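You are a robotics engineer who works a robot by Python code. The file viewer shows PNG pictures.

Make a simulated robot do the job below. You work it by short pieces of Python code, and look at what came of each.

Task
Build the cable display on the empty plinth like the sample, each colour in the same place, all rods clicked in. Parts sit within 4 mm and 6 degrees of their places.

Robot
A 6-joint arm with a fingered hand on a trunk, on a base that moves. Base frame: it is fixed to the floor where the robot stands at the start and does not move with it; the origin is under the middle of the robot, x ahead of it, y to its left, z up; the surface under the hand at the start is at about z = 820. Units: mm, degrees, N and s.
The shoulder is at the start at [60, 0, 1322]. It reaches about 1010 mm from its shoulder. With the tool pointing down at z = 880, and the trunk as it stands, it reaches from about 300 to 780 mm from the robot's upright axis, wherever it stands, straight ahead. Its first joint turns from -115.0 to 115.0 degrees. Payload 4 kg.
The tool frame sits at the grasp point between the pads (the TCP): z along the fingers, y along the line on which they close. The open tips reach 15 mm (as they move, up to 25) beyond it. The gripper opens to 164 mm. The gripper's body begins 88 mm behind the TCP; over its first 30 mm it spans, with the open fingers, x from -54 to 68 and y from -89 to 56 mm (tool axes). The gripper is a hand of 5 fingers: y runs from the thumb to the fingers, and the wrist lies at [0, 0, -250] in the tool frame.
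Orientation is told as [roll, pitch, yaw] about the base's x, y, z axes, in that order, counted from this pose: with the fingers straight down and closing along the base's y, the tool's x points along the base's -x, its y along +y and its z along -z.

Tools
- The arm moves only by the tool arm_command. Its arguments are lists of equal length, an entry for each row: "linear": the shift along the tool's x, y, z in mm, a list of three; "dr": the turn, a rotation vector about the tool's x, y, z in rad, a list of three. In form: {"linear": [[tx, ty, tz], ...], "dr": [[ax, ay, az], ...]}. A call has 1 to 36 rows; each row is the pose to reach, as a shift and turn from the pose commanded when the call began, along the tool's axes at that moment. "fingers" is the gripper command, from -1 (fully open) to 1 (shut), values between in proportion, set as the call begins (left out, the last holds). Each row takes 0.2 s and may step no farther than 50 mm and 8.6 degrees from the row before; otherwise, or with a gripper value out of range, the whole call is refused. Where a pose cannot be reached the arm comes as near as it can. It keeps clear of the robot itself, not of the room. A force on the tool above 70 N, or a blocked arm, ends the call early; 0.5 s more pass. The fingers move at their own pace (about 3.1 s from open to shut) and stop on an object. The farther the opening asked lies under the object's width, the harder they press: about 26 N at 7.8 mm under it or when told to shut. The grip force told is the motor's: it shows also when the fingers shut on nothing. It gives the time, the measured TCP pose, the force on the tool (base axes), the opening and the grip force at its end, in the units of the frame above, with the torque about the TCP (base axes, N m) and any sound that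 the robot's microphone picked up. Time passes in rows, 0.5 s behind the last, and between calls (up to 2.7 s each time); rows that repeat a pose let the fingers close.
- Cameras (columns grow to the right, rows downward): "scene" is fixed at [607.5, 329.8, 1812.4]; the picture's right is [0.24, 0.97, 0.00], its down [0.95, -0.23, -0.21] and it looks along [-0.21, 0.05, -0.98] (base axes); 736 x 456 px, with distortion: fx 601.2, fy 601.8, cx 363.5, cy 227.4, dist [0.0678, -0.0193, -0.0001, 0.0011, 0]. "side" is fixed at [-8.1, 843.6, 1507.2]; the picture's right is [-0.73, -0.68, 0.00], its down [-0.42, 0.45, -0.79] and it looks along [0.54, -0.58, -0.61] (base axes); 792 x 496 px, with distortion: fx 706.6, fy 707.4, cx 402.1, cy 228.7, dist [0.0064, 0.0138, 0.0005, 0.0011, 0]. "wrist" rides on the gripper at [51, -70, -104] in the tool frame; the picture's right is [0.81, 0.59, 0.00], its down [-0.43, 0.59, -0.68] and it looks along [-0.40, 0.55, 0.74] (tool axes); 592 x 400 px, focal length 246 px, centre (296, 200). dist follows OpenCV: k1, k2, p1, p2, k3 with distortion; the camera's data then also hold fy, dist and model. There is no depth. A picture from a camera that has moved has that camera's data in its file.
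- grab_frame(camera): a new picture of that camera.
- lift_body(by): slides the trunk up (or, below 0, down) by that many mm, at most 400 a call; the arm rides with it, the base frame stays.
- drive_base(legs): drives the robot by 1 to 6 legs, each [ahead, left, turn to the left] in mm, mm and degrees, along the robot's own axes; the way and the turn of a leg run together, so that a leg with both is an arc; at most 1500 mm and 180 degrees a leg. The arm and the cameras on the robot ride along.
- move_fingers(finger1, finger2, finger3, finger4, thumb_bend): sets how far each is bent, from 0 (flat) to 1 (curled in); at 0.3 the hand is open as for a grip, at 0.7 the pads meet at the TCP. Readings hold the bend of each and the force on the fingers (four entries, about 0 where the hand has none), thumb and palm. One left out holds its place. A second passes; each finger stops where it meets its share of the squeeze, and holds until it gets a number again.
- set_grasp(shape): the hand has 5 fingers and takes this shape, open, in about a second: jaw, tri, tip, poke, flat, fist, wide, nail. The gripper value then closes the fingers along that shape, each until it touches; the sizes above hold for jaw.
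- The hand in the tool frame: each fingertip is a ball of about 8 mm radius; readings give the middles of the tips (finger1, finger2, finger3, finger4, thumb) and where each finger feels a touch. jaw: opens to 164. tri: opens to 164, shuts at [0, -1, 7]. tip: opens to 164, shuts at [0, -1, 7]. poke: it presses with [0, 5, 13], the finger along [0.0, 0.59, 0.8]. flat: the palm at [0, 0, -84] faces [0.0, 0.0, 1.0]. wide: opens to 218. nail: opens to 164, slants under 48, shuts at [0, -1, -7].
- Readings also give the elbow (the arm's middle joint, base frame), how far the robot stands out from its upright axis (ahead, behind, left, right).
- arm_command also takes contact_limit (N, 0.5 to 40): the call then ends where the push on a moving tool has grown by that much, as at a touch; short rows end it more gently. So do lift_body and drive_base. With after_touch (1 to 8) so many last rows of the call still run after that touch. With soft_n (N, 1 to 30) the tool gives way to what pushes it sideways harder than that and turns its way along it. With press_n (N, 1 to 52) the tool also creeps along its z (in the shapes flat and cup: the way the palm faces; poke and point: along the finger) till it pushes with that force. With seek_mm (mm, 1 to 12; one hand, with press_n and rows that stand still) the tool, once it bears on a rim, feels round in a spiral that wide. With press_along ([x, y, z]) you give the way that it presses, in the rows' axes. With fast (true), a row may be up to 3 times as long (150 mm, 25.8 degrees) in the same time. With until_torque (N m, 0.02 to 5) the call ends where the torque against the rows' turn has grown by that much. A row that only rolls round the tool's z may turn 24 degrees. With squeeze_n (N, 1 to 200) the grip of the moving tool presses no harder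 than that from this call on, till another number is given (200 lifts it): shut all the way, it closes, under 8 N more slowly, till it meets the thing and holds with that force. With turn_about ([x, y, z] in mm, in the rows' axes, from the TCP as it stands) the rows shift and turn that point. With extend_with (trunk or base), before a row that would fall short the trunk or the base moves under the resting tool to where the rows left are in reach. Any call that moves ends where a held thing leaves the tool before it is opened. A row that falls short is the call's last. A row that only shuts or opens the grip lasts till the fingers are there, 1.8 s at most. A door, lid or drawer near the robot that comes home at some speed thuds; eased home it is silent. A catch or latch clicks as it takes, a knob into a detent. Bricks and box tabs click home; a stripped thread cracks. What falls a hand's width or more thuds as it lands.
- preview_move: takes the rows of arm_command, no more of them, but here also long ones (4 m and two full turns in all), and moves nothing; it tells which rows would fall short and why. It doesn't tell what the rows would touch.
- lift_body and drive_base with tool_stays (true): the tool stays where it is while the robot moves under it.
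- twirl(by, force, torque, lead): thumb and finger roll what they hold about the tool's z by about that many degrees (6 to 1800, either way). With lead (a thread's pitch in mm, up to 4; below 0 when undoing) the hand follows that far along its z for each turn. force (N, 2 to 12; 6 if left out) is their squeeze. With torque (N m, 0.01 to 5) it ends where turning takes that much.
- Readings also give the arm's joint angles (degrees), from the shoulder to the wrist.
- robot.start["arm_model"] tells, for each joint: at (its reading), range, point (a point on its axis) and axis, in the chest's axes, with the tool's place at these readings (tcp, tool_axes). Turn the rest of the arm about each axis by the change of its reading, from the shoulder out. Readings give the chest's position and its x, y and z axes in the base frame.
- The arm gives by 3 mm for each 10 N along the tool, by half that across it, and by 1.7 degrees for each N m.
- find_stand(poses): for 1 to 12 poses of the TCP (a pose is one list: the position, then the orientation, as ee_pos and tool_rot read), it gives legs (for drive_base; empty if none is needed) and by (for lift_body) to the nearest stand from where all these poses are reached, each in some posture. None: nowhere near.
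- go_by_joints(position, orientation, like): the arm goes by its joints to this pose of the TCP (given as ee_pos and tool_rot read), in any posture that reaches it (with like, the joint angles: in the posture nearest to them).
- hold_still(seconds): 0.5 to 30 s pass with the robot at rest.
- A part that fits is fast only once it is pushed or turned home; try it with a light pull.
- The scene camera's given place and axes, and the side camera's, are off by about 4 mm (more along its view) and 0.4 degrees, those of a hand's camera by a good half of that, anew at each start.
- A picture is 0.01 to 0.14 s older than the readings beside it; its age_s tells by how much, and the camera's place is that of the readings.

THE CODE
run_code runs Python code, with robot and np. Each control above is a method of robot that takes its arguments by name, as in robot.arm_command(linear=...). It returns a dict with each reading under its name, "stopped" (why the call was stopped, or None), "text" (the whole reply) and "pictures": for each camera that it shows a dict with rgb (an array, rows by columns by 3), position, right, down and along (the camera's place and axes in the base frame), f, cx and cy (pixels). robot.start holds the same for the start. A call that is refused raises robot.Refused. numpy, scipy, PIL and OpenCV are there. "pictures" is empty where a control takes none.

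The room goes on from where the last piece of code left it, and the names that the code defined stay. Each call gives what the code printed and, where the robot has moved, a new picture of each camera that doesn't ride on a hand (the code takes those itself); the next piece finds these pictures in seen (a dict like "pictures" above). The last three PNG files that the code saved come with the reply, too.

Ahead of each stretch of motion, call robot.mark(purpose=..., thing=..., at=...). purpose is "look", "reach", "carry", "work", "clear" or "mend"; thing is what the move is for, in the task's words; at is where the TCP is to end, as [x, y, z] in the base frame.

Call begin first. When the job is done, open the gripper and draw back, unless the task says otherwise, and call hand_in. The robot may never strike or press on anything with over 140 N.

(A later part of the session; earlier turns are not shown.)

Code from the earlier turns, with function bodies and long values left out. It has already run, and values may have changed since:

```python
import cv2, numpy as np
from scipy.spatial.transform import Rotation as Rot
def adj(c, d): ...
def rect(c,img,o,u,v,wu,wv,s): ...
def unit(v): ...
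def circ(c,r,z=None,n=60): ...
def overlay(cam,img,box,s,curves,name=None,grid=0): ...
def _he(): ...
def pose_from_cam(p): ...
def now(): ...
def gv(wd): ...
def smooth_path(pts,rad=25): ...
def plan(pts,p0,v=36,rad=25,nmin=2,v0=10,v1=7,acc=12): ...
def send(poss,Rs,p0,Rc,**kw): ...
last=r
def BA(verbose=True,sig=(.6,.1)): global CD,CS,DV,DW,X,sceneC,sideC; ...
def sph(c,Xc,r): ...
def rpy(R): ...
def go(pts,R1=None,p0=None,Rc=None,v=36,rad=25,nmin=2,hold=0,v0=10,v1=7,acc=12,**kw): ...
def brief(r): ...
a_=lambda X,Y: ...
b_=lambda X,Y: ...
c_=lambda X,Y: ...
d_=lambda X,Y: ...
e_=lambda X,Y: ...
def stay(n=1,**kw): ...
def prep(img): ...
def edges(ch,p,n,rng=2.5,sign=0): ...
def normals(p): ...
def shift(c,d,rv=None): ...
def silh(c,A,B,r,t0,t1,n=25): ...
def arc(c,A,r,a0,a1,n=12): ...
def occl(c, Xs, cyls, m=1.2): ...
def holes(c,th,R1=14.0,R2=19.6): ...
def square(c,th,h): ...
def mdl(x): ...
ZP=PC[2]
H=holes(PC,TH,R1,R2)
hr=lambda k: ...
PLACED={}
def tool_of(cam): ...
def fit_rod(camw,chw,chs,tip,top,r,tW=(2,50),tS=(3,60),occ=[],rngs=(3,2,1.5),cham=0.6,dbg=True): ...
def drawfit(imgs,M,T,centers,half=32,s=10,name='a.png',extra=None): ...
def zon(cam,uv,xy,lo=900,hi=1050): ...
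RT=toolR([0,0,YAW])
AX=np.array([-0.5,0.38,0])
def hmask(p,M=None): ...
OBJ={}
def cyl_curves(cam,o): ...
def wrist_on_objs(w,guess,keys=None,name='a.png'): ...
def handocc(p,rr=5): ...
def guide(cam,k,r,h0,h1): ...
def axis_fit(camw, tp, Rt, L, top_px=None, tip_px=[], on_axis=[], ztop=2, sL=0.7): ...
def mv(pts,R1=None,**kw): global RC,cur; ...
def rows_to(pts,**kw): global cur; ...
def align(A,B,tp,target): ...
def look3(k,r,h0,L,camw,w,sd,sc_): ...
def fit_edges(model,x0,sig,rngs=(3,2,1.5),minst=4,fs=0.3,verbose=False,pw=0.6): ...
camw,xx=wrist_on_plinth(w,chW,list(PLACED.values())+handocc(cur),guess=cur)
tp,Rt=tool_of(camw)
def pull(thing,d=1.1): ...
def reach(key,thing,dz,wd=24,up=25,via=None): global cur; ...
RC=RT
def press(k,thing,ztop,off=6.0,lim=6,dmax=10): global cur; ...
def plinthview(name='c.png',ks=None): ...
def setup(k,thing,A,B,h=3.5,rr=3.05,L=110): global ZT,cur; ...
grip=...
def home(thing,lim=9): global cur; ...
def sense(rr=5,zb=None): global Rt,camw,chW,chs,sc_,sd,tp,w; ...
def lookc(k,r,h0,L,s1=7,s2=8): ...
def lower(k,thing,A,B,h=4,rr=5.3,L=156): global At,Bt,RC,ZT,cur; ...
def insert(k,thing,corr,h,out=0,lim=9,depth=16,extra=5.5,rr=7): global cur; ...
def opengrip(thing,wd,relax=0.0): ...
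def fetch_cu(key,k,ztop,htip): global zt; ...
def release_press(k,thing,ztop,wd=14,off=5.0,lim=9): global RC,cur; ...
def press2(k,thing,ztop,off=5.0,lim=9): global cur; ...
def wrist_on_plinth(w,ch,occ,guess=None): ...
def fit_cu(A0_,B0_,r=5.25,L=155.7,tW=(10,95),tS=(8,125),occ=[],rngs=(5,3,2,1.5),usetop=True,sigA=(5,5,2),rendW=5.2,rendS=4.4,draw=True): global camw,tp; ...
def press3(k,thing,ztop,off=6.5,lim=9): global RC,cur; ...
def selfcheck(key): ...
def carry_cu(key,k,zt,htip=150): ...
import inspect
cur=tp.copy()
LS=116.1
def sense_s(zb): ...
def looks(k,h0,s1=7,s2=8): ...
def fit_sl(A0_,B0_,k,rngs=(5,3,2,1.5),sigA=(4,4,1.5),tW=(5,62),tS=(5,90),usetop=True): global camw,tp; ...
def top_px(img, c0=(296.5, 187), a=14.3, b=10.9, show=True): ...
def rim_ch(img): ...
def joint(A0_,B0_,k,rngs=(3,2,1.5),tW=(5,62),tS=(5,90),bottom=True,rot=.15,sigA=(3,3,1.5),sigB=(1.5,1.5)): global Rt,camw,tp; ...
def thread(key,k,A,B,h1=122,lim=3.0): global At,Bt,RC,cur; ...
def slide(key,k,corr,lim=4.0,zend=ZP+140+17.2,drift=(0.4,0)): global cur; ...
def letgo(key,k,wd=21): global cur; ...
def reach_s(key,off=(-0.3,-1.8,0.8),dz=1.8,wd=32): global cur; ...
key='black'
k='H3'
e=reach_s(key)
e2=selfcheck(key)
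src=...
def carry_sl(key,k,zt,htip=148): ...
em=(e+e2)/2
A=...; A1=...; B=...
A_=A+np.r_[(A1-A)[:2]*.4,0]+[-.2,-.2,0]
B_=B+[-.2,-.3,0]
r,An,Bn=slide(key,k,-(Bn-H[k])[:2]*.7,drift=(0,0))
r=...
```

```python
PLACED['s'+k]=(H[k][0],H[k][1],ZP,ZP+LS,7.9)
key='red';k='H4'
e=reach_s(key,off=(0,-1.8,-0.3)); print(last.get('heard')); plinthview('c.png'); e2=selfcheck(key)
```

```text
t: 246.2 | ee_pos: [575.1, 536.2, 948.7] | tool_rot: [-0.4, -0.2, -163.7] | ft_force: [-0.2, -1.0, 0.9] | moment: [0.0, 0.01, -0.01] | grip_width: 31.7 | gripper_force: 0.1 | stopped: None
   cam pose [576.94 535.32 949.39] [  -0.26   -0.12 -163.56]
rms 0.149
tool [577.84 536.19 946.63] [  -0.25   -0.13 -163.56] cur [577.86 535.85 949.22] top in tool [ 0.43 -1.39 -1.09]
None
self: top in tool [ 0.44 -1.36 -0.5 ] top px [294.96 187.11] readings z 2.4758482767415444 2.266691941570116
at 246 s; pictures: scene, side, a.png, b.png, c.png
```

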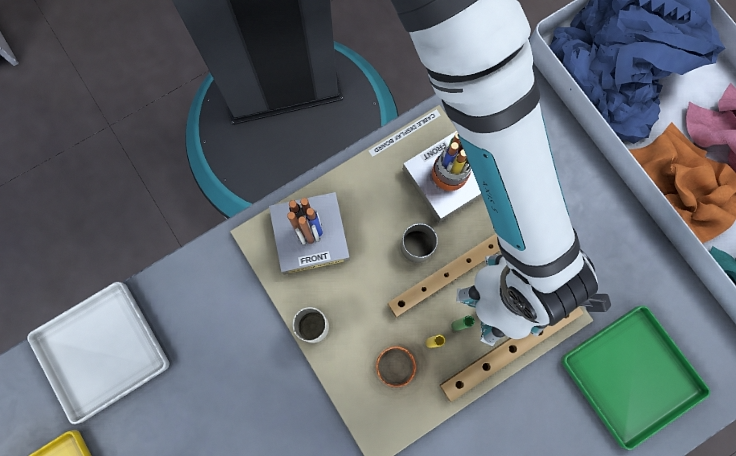

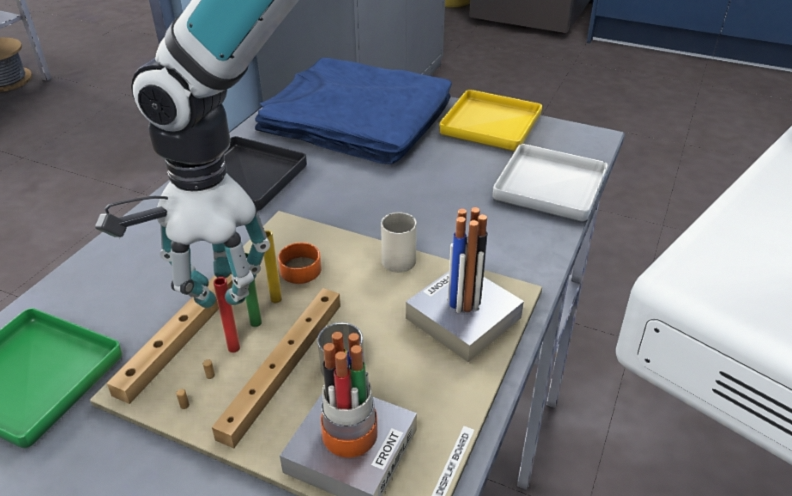

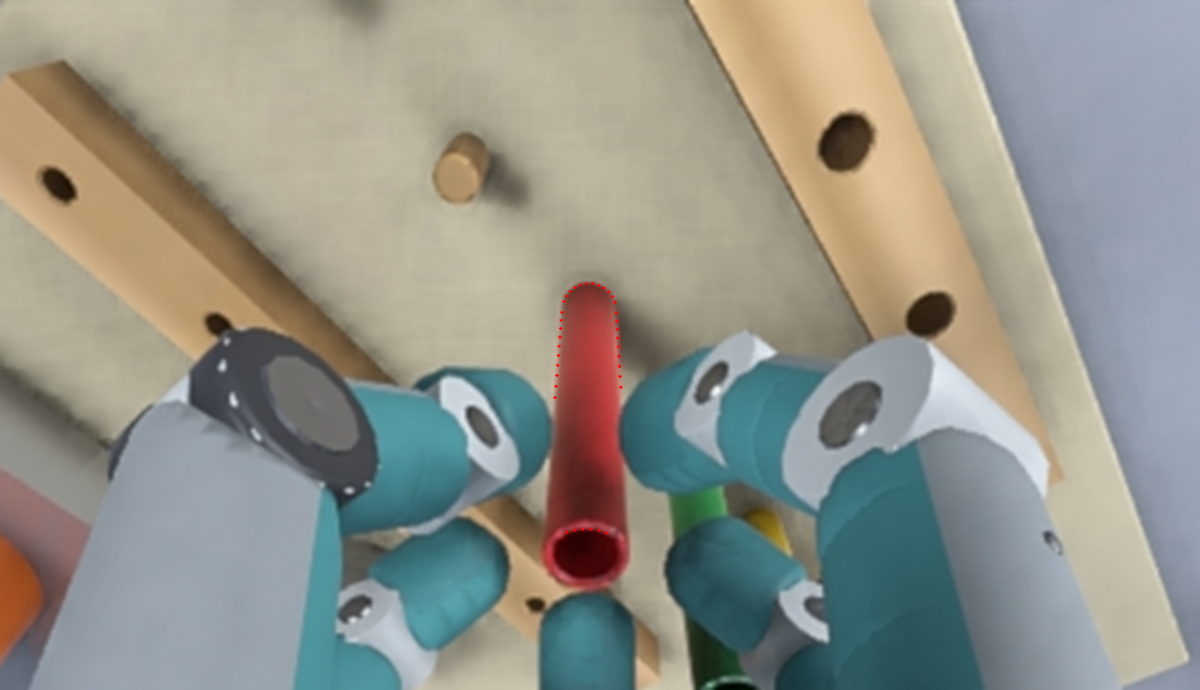

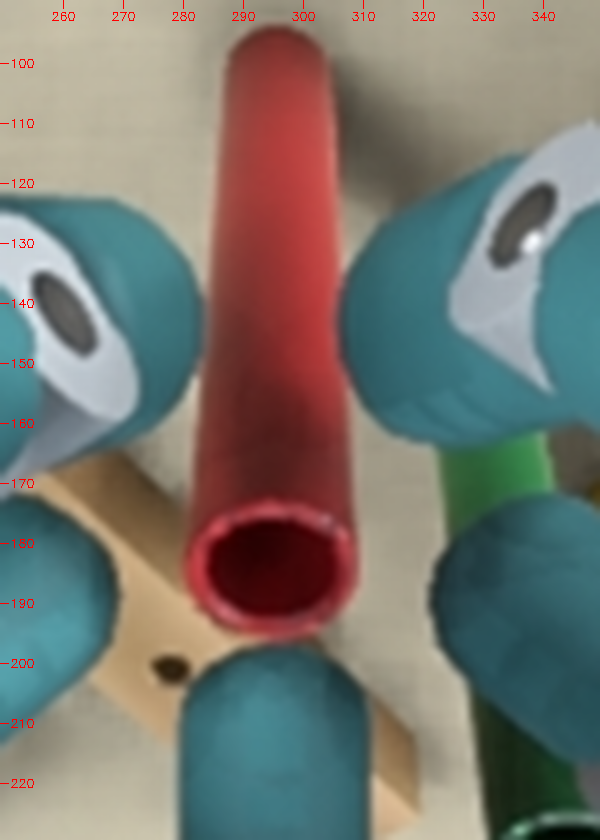

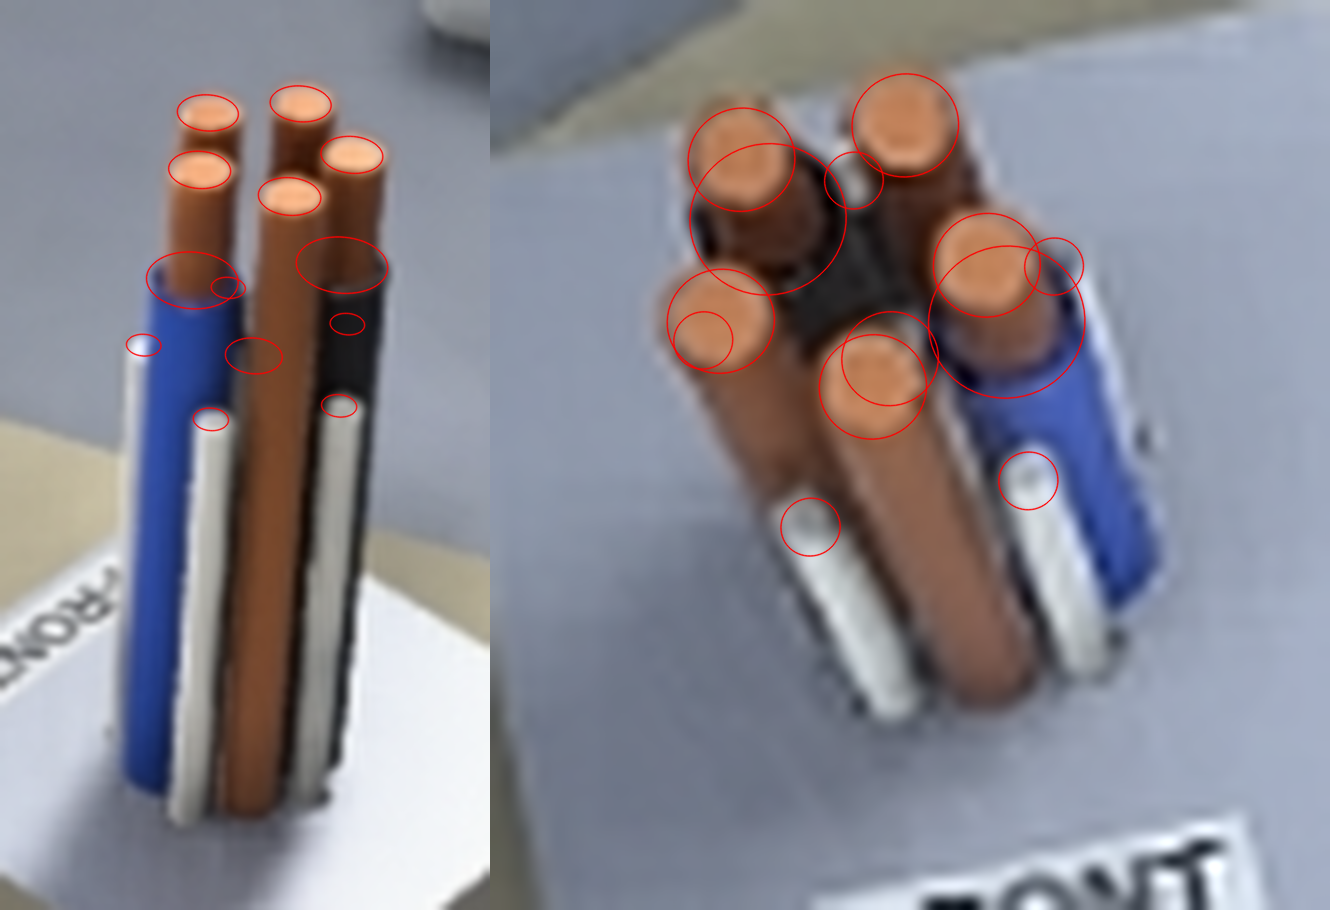

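```python
em=np.array([-0.6,-0.25,2.5]); cur=OBJ[key]['B']-RT@(AX+em); print(cur)
r=grip('red sleeve',em,2.2,1,14)
if min(r['finger forces'][:5])>1: A,B,A1=carry_sl(key,k,1.4)
```

```text
[578.51 537.58 950.22]
GRIP 8.7 14.1 [7.3, 7.3, 6.9, 6.5, 7.2, 0.0] [[13.3, -4.5, 6.8], [9.4, 12.9, 6.6], [-7.7, 11.2, 6.3], [-12.2, -4.1, 7.9], [0.0, -11.0, 6.8]] [0.1, 0.3, -0.1] [[8.1, -0.8, 7.4], [6.0, 7.4, 7.1], [-4.4, 6.9, 7.3], [-7.0, -1.4, 6.7], [0.2, -5.9, 7.0]]
t: 251.2 | ee_pos: [395.6, 281.1, 1130.0] | tool_rot: [-0.6, 0.0, -163.6] | ft_force: [-0.4, 1.0, 0.3] | moment: [0.02, 0.0, 0.02] | grip_width: 9.0 | gripper_force: 14.1 | stopped: None
   touch : [[8.1, -0.2, 5.4], [6.1, 8.1, 7.1], [-4.7, 6.9, 6.6], [-5.4, -1.3, 5.6], [-0.8, -6.2, 5.7]]
   cam pose [ 396.64  281.24 1130.3 ] [  -0.29   -0.06 -163.63]
[[12.1, -4.0, 5.6], [7.6, 12.8, 7.3], [-8.0, 11.0, 5.3], [-10.3, -2.5, 5.9], [0.4, -10.7, 5.6]] [13.5, 16.0, 13.1, 12.0, 12.9, 0.0]
tool [ 398.08  280.78 1131.55] [  -0.29   -0.03 -163.62] cur [ 397.74  282.55 1132.15]
rms 0.069
cam shift [-0.49 -0.56  0.27]
tip-hole [ -2.45   0.37 149.59] top-hole [  0.3   -2.37 265.69] r 7.54 L 116.16 tip in tool [ -0.85  -1.45 115.59] top in tool [ 0.96  1.35 -0.53]
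tool [ 398.08  280.78 1131.56] [  -0.29   -0.03 -163.62] cur [ 397.74  282.55 1132.15]
rms 0.129
cam shift [-0.46 -0.26 -0.25] [ 0.04 -0.07  0.03] side px [0.2  0.04]
tip-hole [ -2.17   0.96 149.38] top-hole [  0.45  -3.05 265.63] r 7.59 L 116.34 tip in tool [ -0.85  -1.62 115.21] top in tool [ 0.62  2.34 -1.06]
at 251 s; pictures: scene, side, a.png, b.png, c.png
```

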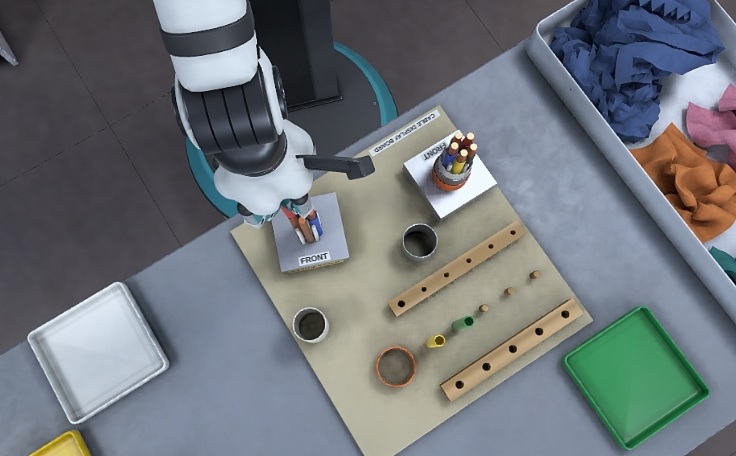

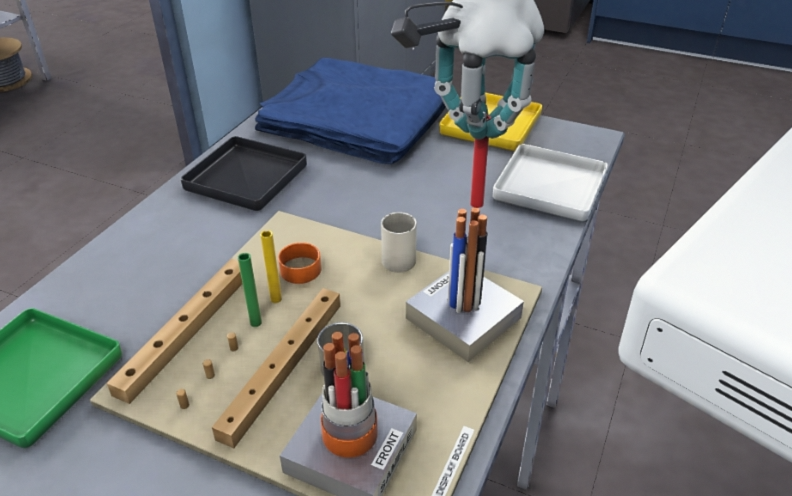

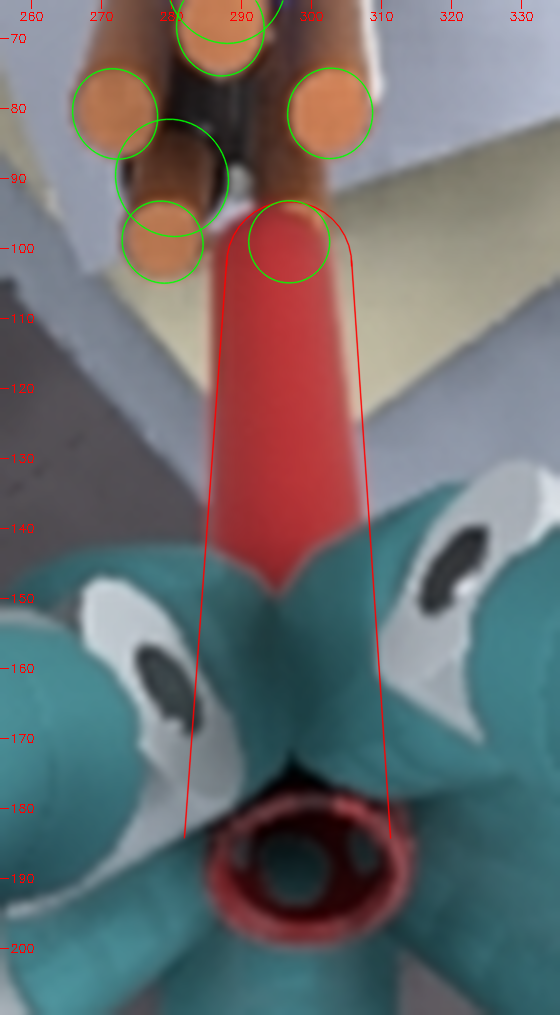

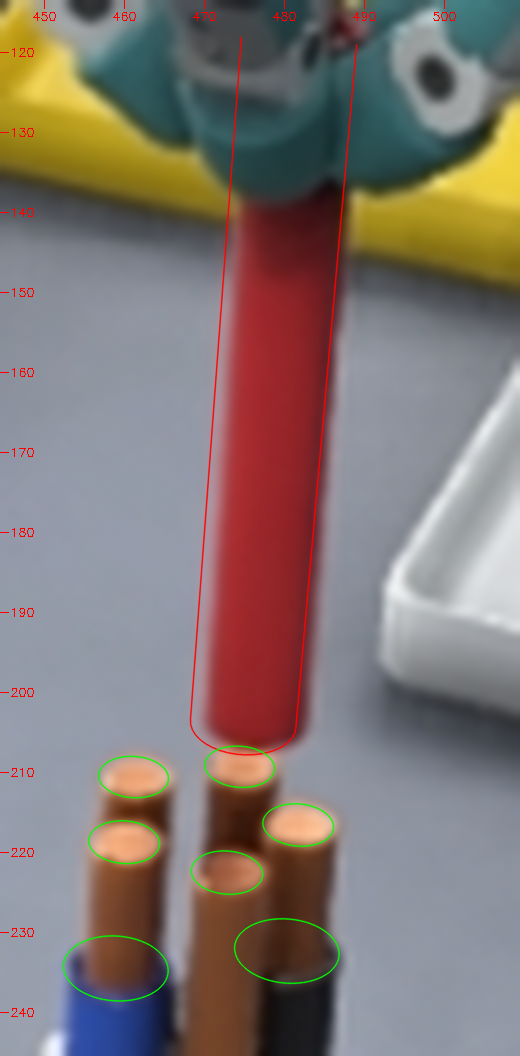

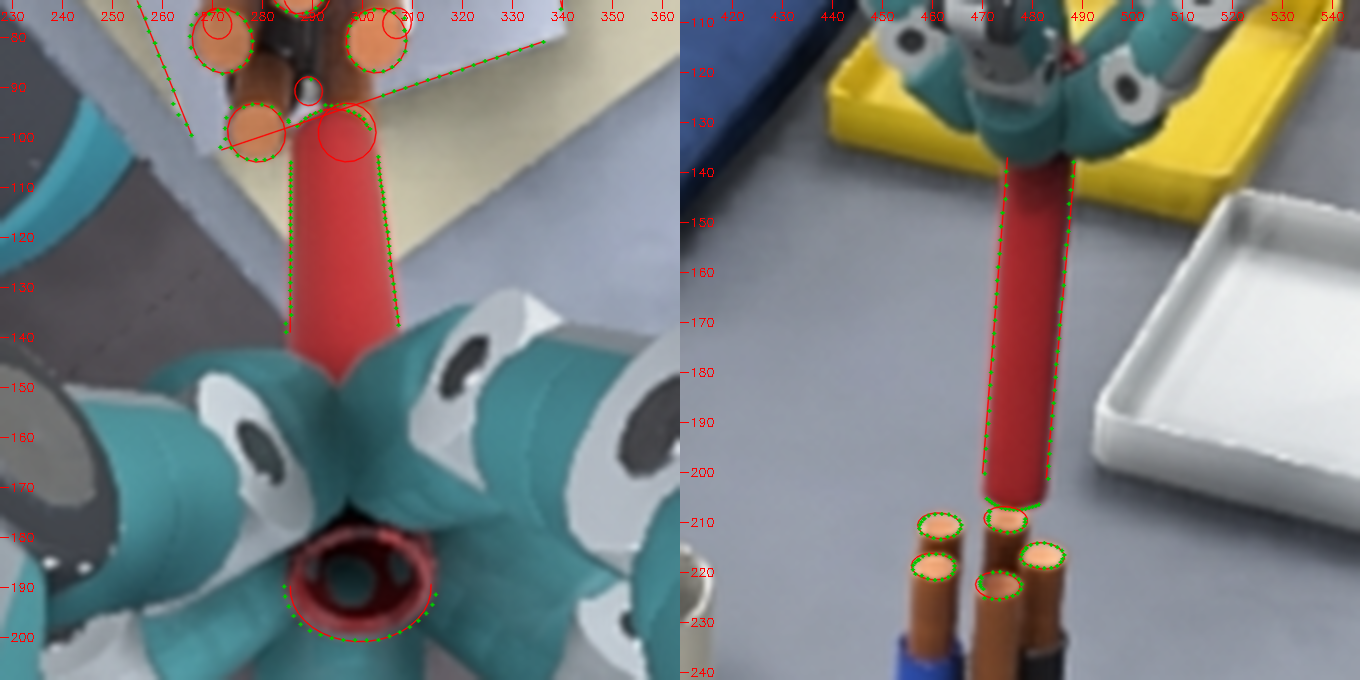

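```python
def over(key,k,A,B,h=143.2):
    global cur,At,Bt,RC
    cur=tp.copy(); At=Rt.T@(A-tp); Bt=Rt.T@(B-tp)
    p1,Rf=align(A,B,tp,H[k]+[0,0,h]); R1=Rf@RC; print('move',p1-cur,'turn',np.degrees(Rot.from_matrix(Rf).magnitude()))
    robot.mark(purpose='carry',thing=key+' sleeve',at=p1.round(1).tolist())
    Rh=Rot.from_rotvec(Rot.from_matrix(Rf).as_rotvec()*.6).as_matrix()@RC
    r=send([cur+(p1-cur)*.6,p1],[Rh,R1],cur,RC); RC=R1; cur=p1.copy(); brief(r)
    sense_s(ZP+h); An=tp+Rt@At; Bn=tp+Rt@Bt; print('predicted tip-hole',An-H[k],'top-hole',Bn-H[k]); looks(k,An[2]-ZP)
    return An,Bn
A_=H[k]+[-2.35,0.45,149.4]; B_=H[k]+[0.6,-2.4,265.5]
An,Bn=over(key,k,A_,B_)
tp0,cw0=tp.copy(),camw
A2,B2=fit_sl(An,Bn,k,usetop=False,rngs=(2.5,1.5),sigA=(2,2,.5))
```

```text
move [-0.58  2.38 -6.2 ] turn 2.023005534589399
t: 252.1 | ee_pos: [394.8, 282.3, 1122.6] | tool_rot: [1.3, 0.9, -163.7] | ft_force: [-0.1, -0.1, 0.0] | moment: [0.01, -0.03, 0.03] | grip_width: 9.0 | gripper_force: 13.8 | stopped: None
   touch : [[8.1, -0.2, 6.0], [6.1, 7.7, 7.1], [-4.5, 7.6, 5.5], [-6.1, 0.5, 5.9], [0.3, -4.9, 6.8]]
   cam pose [ 396.16  282.71 1124.83] [   1.35    0.96 -163.62]
tool [ 397.32  282.22 1125.29] [   1.38    1.01 -163.61] cur [ 397.21  282.95 1125.03]
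predicted tip-hole [ -0.01  -0.62 143.46] top-hole [  0.11  -0.73 259.63]
rms 0.064
cam shift [-0.41 -0.53  0.23]
tip-hole [  0.01  -0.54 143.47] top-hole [ -0.2   -0.98 259.64] r 7.57 L 116.17 tip in tool [ -0.59  -1.66 115.41] top in tool [ 1.13  1.51 -0.7 ]
at 252 s; pictures: scene, side, a.png, b.png, c.png
```

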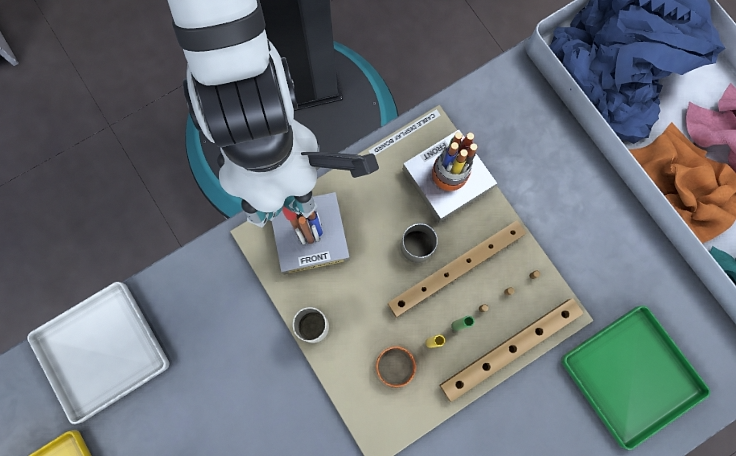

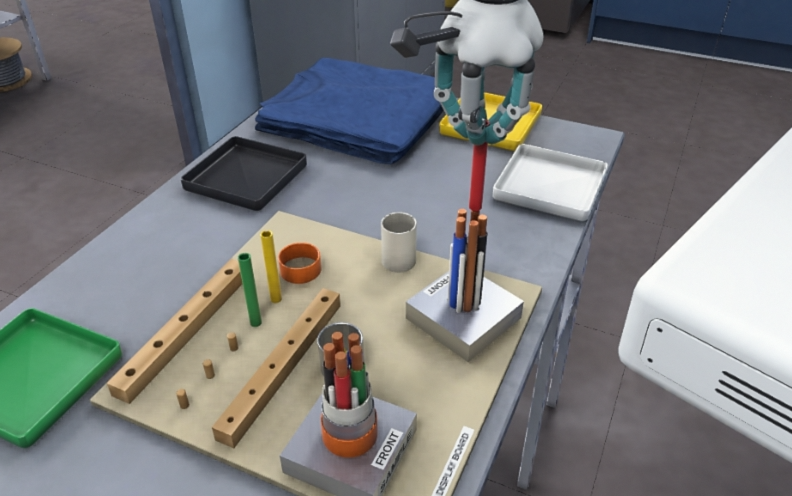

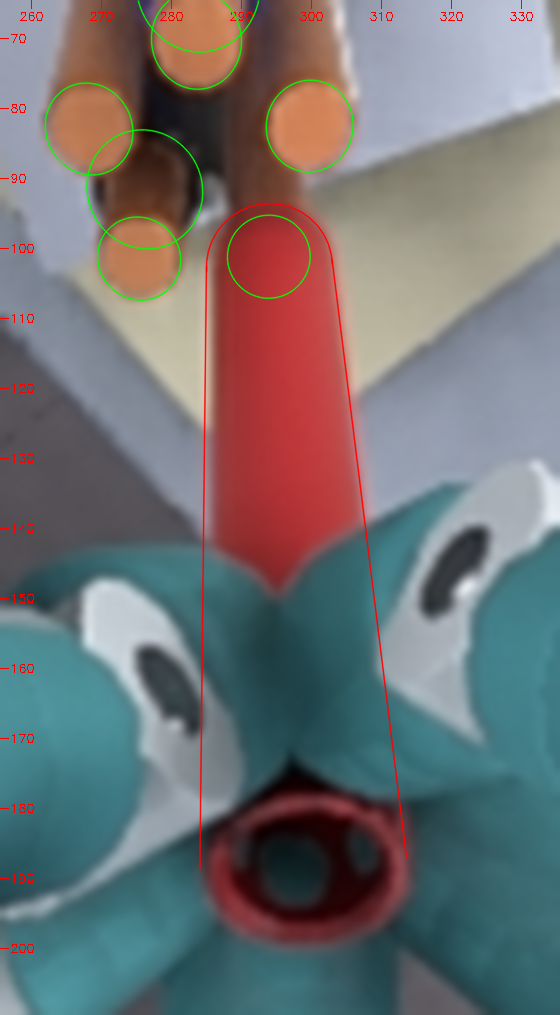

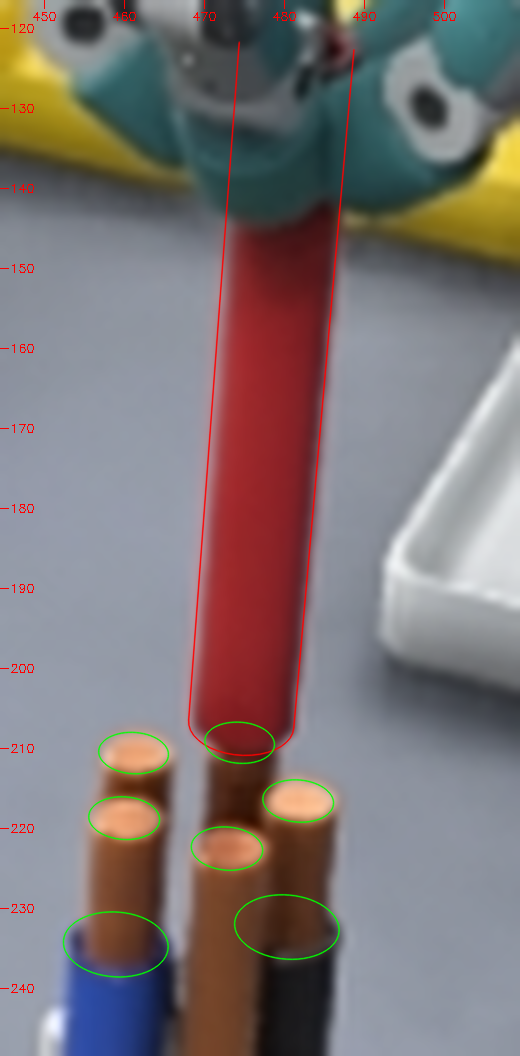

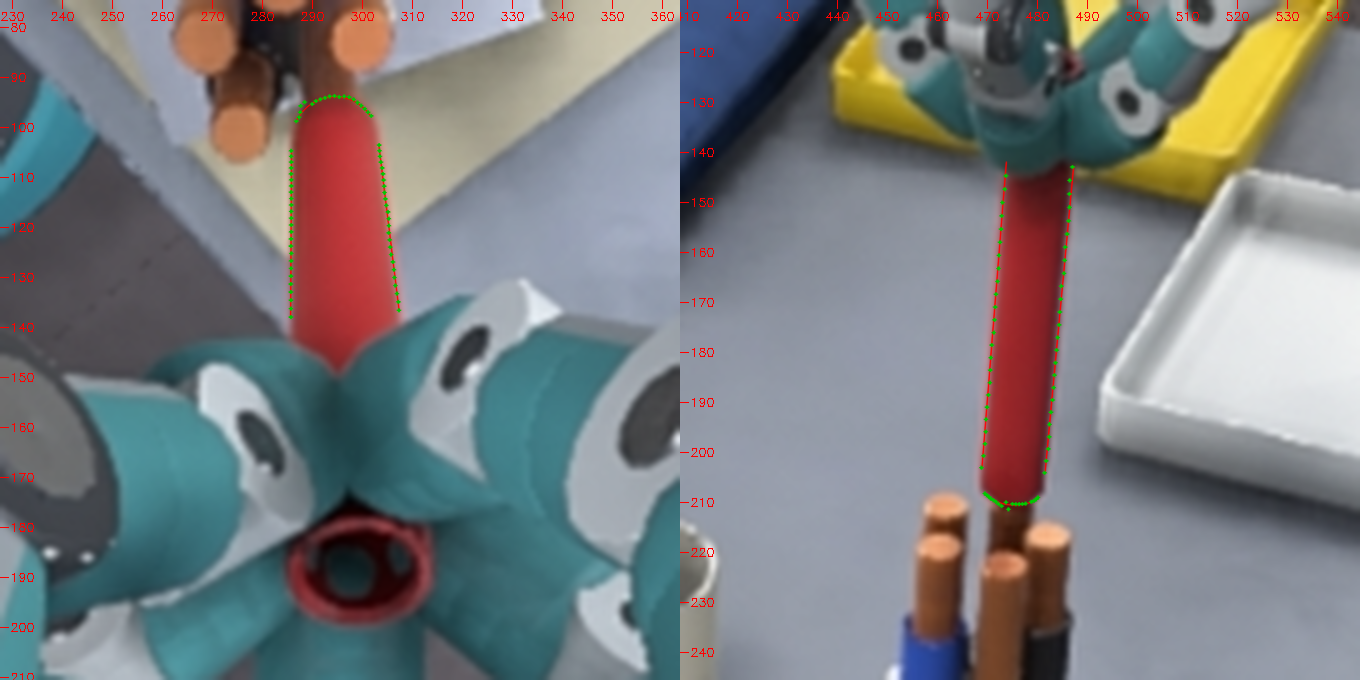

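```python
def slide(key,k,corr,lim=3.5,zend=ZP+140+17.4,drift=(0,0),slow=(1,3,5,7.5)):
    global cur
    cur=tp.copy(); t=cur+np.r_[corr,0]; D=cur[2]-zend; s0=slow[-1]
    n=int(np.ceil((D-1.5-s0)/5)); ds=np.r_[slow,np.linspace(s0,D-1.5,n+1)[1:],D]
    pts=[t+np.r_[np.array(drift)*d/D,-d] for d in ds]
    robot.mark(purpose='work',thing=key+' sleeve',at=pts[-1].round(1).tolist())
    r=rows_to(pts,contact_limit=lim); brief(r); print(r['finger forces'])
    sense_s(cur[2]-LS-1); An=tp+Rt@At; Bn=tp+Rt@Bt; print('predicted tip-hole',An-H[k],'top-hole',Bn-H[k]); looks(k,An[2]-ZP); cur=tp.copy()
    return r,An,Bn
tp,camw=tp0,cw0
r,An,Bn=slide(key,k,np.array([0.15,0.45]))
if not r['stopped'] and An[2]-ZP<45: r=letgo(key,k)
```

```text
t: 257.4 | ee_pos: [395.3, 283.4, 1021.0] | tool_rot: [1.3, 0.9, -163.7] | ft_force: [1.6, -0.9, 2.4] | moment: [-0.06, -0.03, 0.0] | grip_width: 9.1 | gripper_force: 14.0 | stopped: None
   touch : [[8.0, -2.0, 6.1], [5.8, 8.0, 6.2], [-4.2, 7.8, 5.7], [-6.1, -0.8, 6.4], [-1.2, -5.6, 6.0]]
   cam pose [ 395.53  282.91 1023.25] [   1.44    0.97 -163.53]
[13.2, 15.7, 14.2, 13.4, 12.5, 0.1]
tool [ 396.9   283.02 1023.64] [   1.43    0.98 -163.53] cur [ 397.47  282.67 1024.05]
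predicted tip-hole [-0.45  0.07 41.8 ] top-hole [ -0.31   0.07 157.97]
OPEN 19.4 [0.3, -0.6, 2.2] None [[14.3, -9.5, 15.6], None, None, [-14.1, -8.4, 14.9], None]
tool [ 396.69  283.23 1023.36] [   1.41    0.99 -163.55] cur [ 396.9   283.02 1023.64]
at 259 s; pictures: scene, side, a.png, b.png
```

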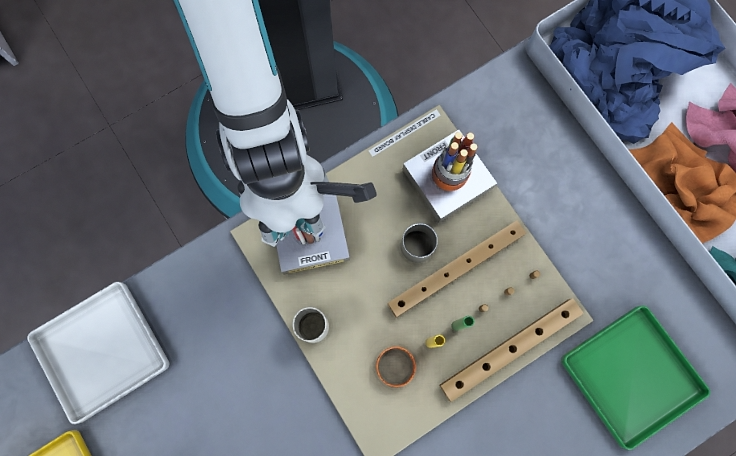

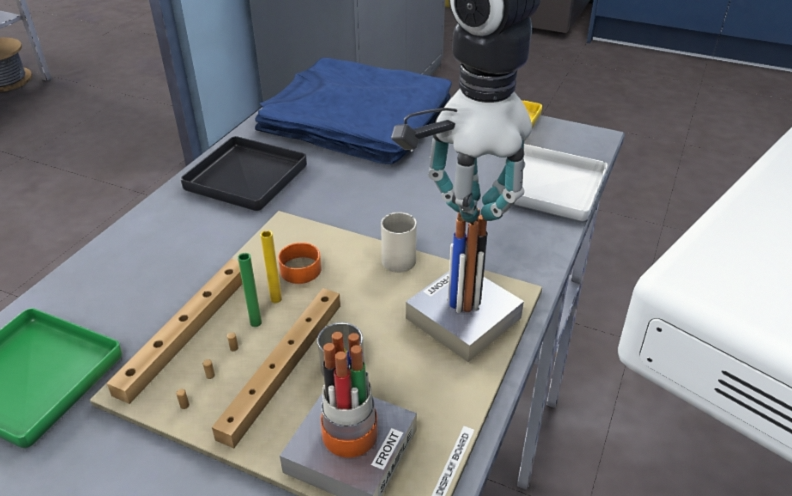

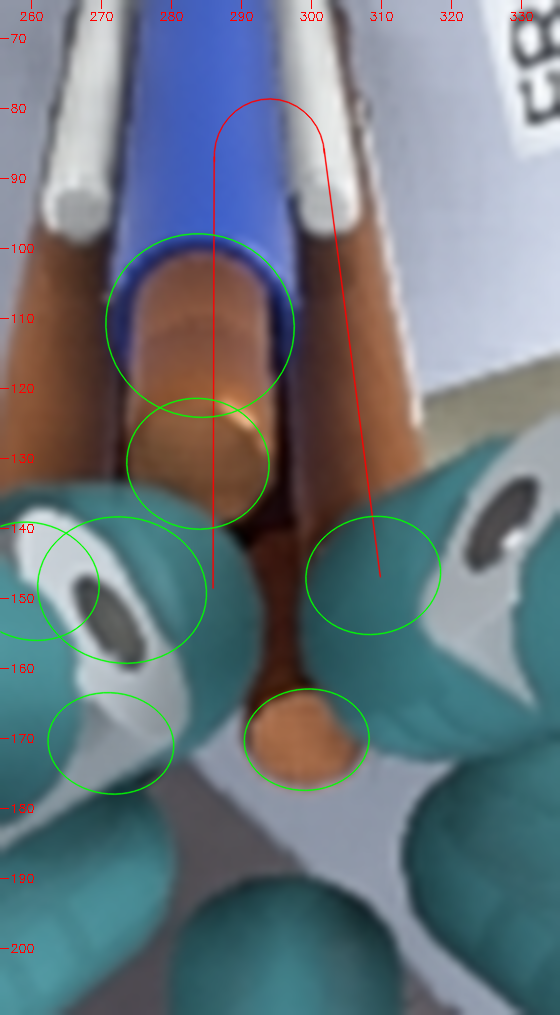

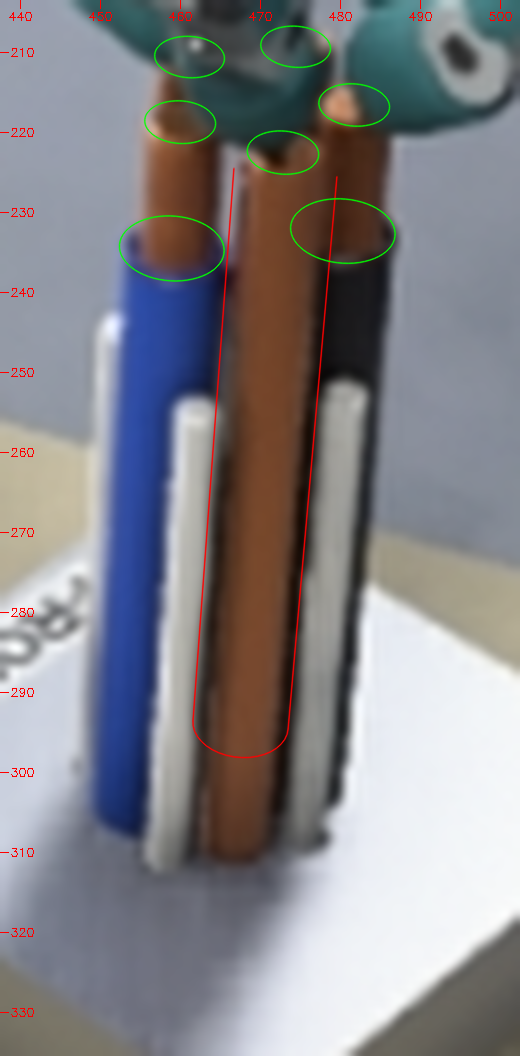

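```python
PLACED['s'+k]=(H[k][0],H[k][1],ZP,ZP+LS,7.9)
key='green';k='H0'
e=reach_s(key,off=(0,-1.6,0.0)); print(last.get('heard')); plinthview('c.png'); e2=selfcheck(key)
```

```text
t: 262.7 | ee_pos: [592.8, 489.9, 946.2] | tool_rot: [-0.1, 0.1, -163.5] | ft_force: [-0.2, 0.7, -0.5] | moment: [0.02, 0.02, 0.01] | grip_width: 31.7 | gripper_force: 0.0 | stopped: None
   cam pose [594.05 488.82 947.76] [   0.04    0.11 -163.39]
rms 0.131
tool [594.67 490.63 948.82] [   0.04    0.12 -163.39] cur [593.89 488.79 949.51] top in tool [-0.82  0.    1.11]
None
self: top in tool [-0.9   0.25 -0.25] top px [294.73 189.81] readings z -0.014578644611219715 0.6437276913153482
at 263 s; pictures: scene, side, a.png, b.png, c.png
```

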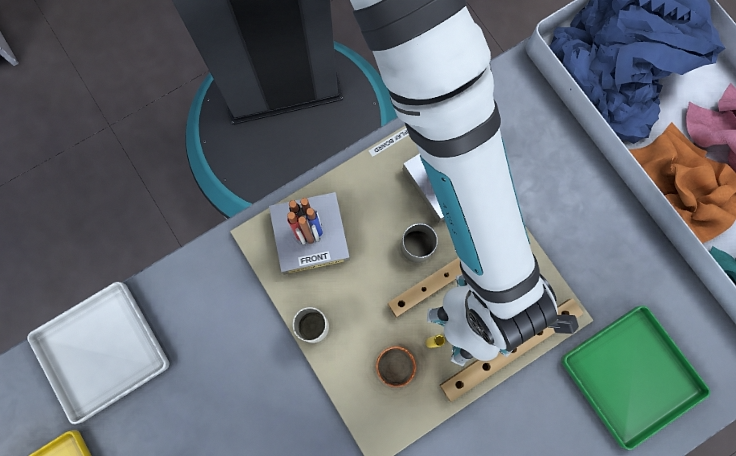

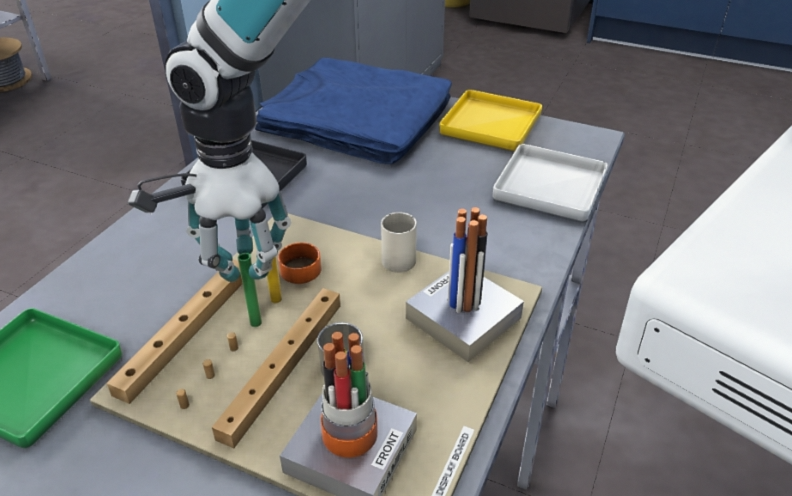

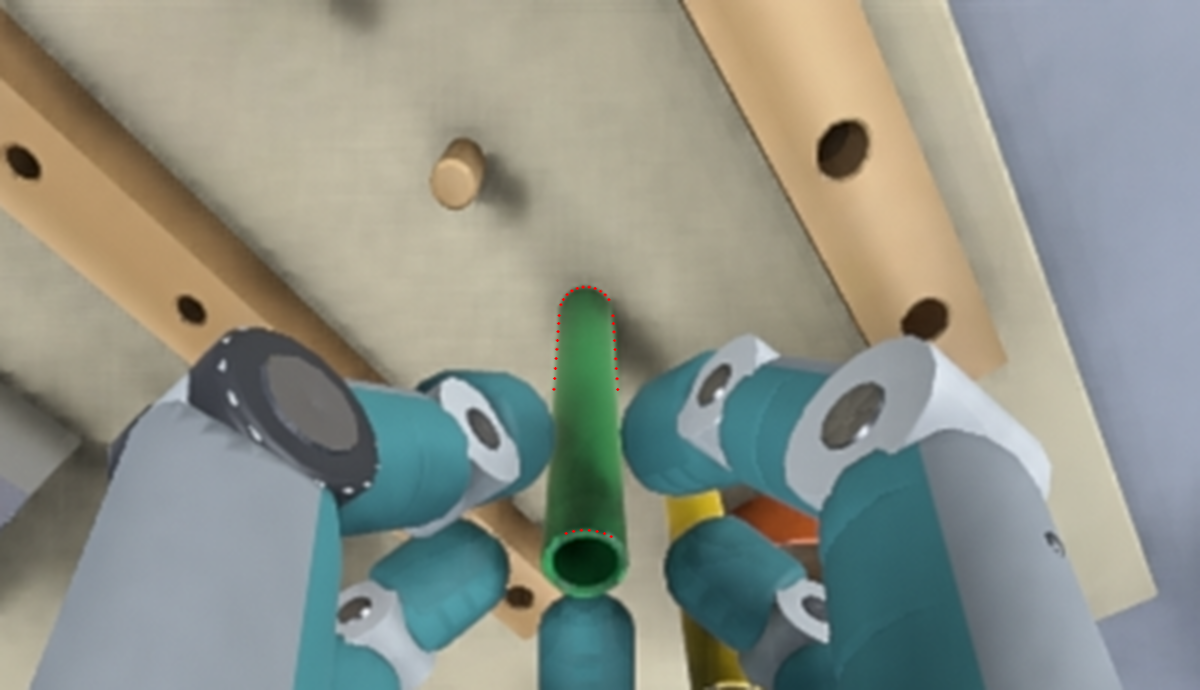

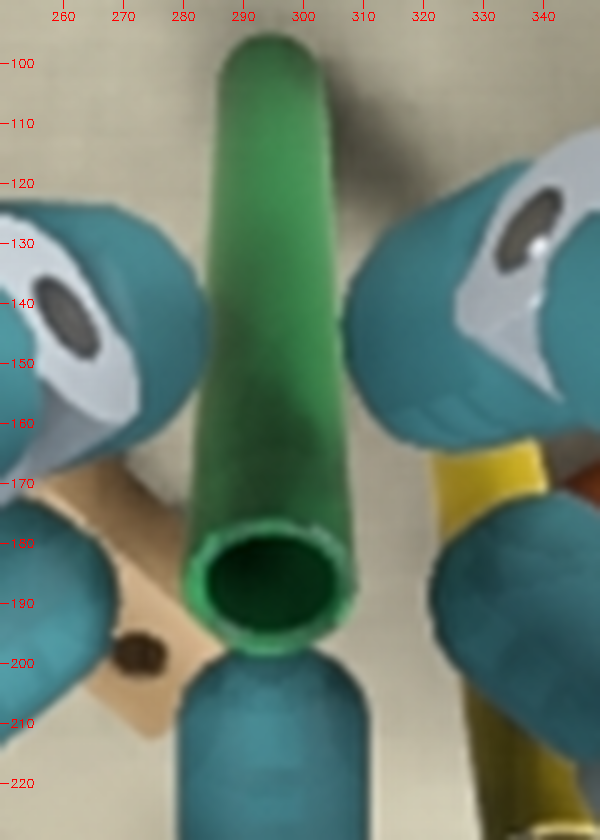

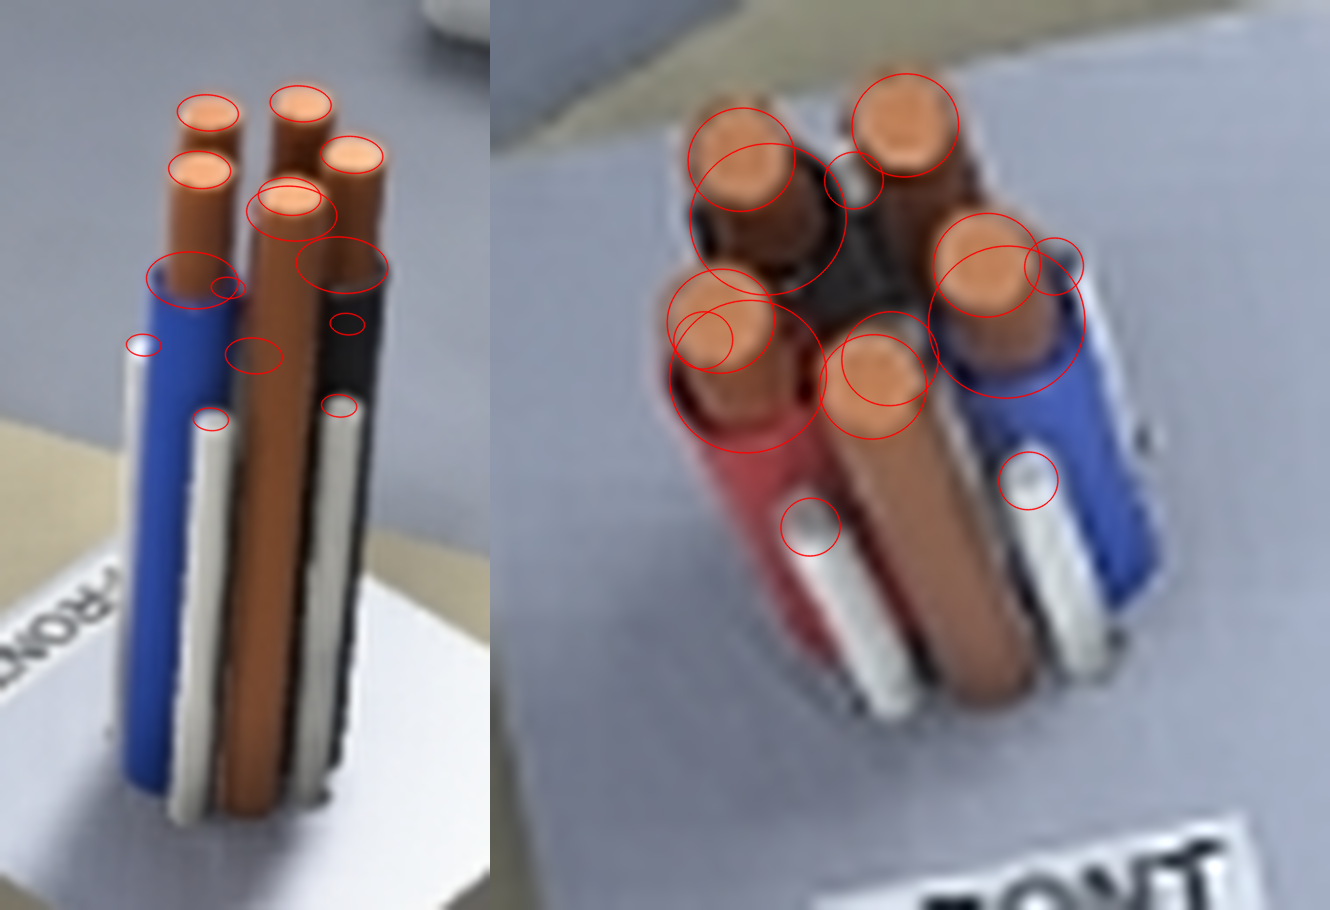

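```python
em=np.array([-0.85,0.1,0.9])
r=grip('green sleeve',em,2.2,1,14)
if min(r['finger forces'][:5])>1: A,B,A1=carry_sl(key,k,0.8)
```

```text
GRIP 10.7 13.5 [4.5, 5.2, 4.4, 4.9, 5.0, 0.0] [[13.8, -4.9, 7.4], [8.4, 10.6, 7.2], [-6.9, 10.7, 6.7], [-13.5, -4.1, 6.7], [-0.4, -13.2, 6.9]] [-0.4, -0.1, 0.5] [[8.0, -3.9, 7.4], [4.9, 6.1, 7.4], [-3.3, 7.0, 7.7], [-7.1, -1.0, 6.3], [-0.5, -8.2, 6.4]]
t: 268.1 | ee_pos: [405.3, 294.8, 1131.2] | tool_rot: [-0.4, -0.2, -163.6] | ft_force: [0.7, 0.3, -0.5] | moment: [0.01, 0.0, 0.0] | grip_width: 10.7 | gripper_force: 13.9 | stopped: None
   touch : [[8.3, -3.6, 6.2], [4.6, 5.7, 7.2], [-4.6, 6.1, 4.8], [-6.5, -2.2, 6.0], [-1.1, -8.0, 6.0]]
   cam pose [ 406.15  294.68 1131.37] [  -0.24   -0.18 -163.42]
[[12.7, -3.6, 5.7], [7.3, 10.3, 6.6], [-6.6, 9.8, 5.8], [-11.5, -4.2, 5.5], [0.4, -12.7, 6.2]] [12.0, 13.2, 13.2, 12.8, 13.5, 0.1]
tool [ 408.1   294.18 1132.21] [  -0.23   -0.14 -163.41] cur [ 407.73  295.59 1131.55]
rms 0.103
cam shift [-0.34 -0.57  0.21]
tip-hole [ -1.34   1.07 148.49] top-hole [ -0.5   -1.14 264.59] r 7.66 L 116.12 tip in tool [  0.39  -1.64 117.29] top in tool [0.27 0.24 1.18]
tool [ 408.09  294.19 1132.22] [  -0.23   -0.14 -163.41] cur [ 407.73  295.59 1131.55]
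rms 0.133
cam shift [-0.84 -0.42  0.25] [ 0.07 -0.13  0.04] side px [ 0.23 -0.02]
tip-hole [ -1.2    1.39 147.76] top-hole [ -0.83  -0.28 263.77] r 7.63 L 116.02 tip in tool [  0.44  -1.51 117.91] top in tool [ 0.32 -0.35  1.89]
at 268 s; pictures: scene, side, a.png, b.png, c.png
```

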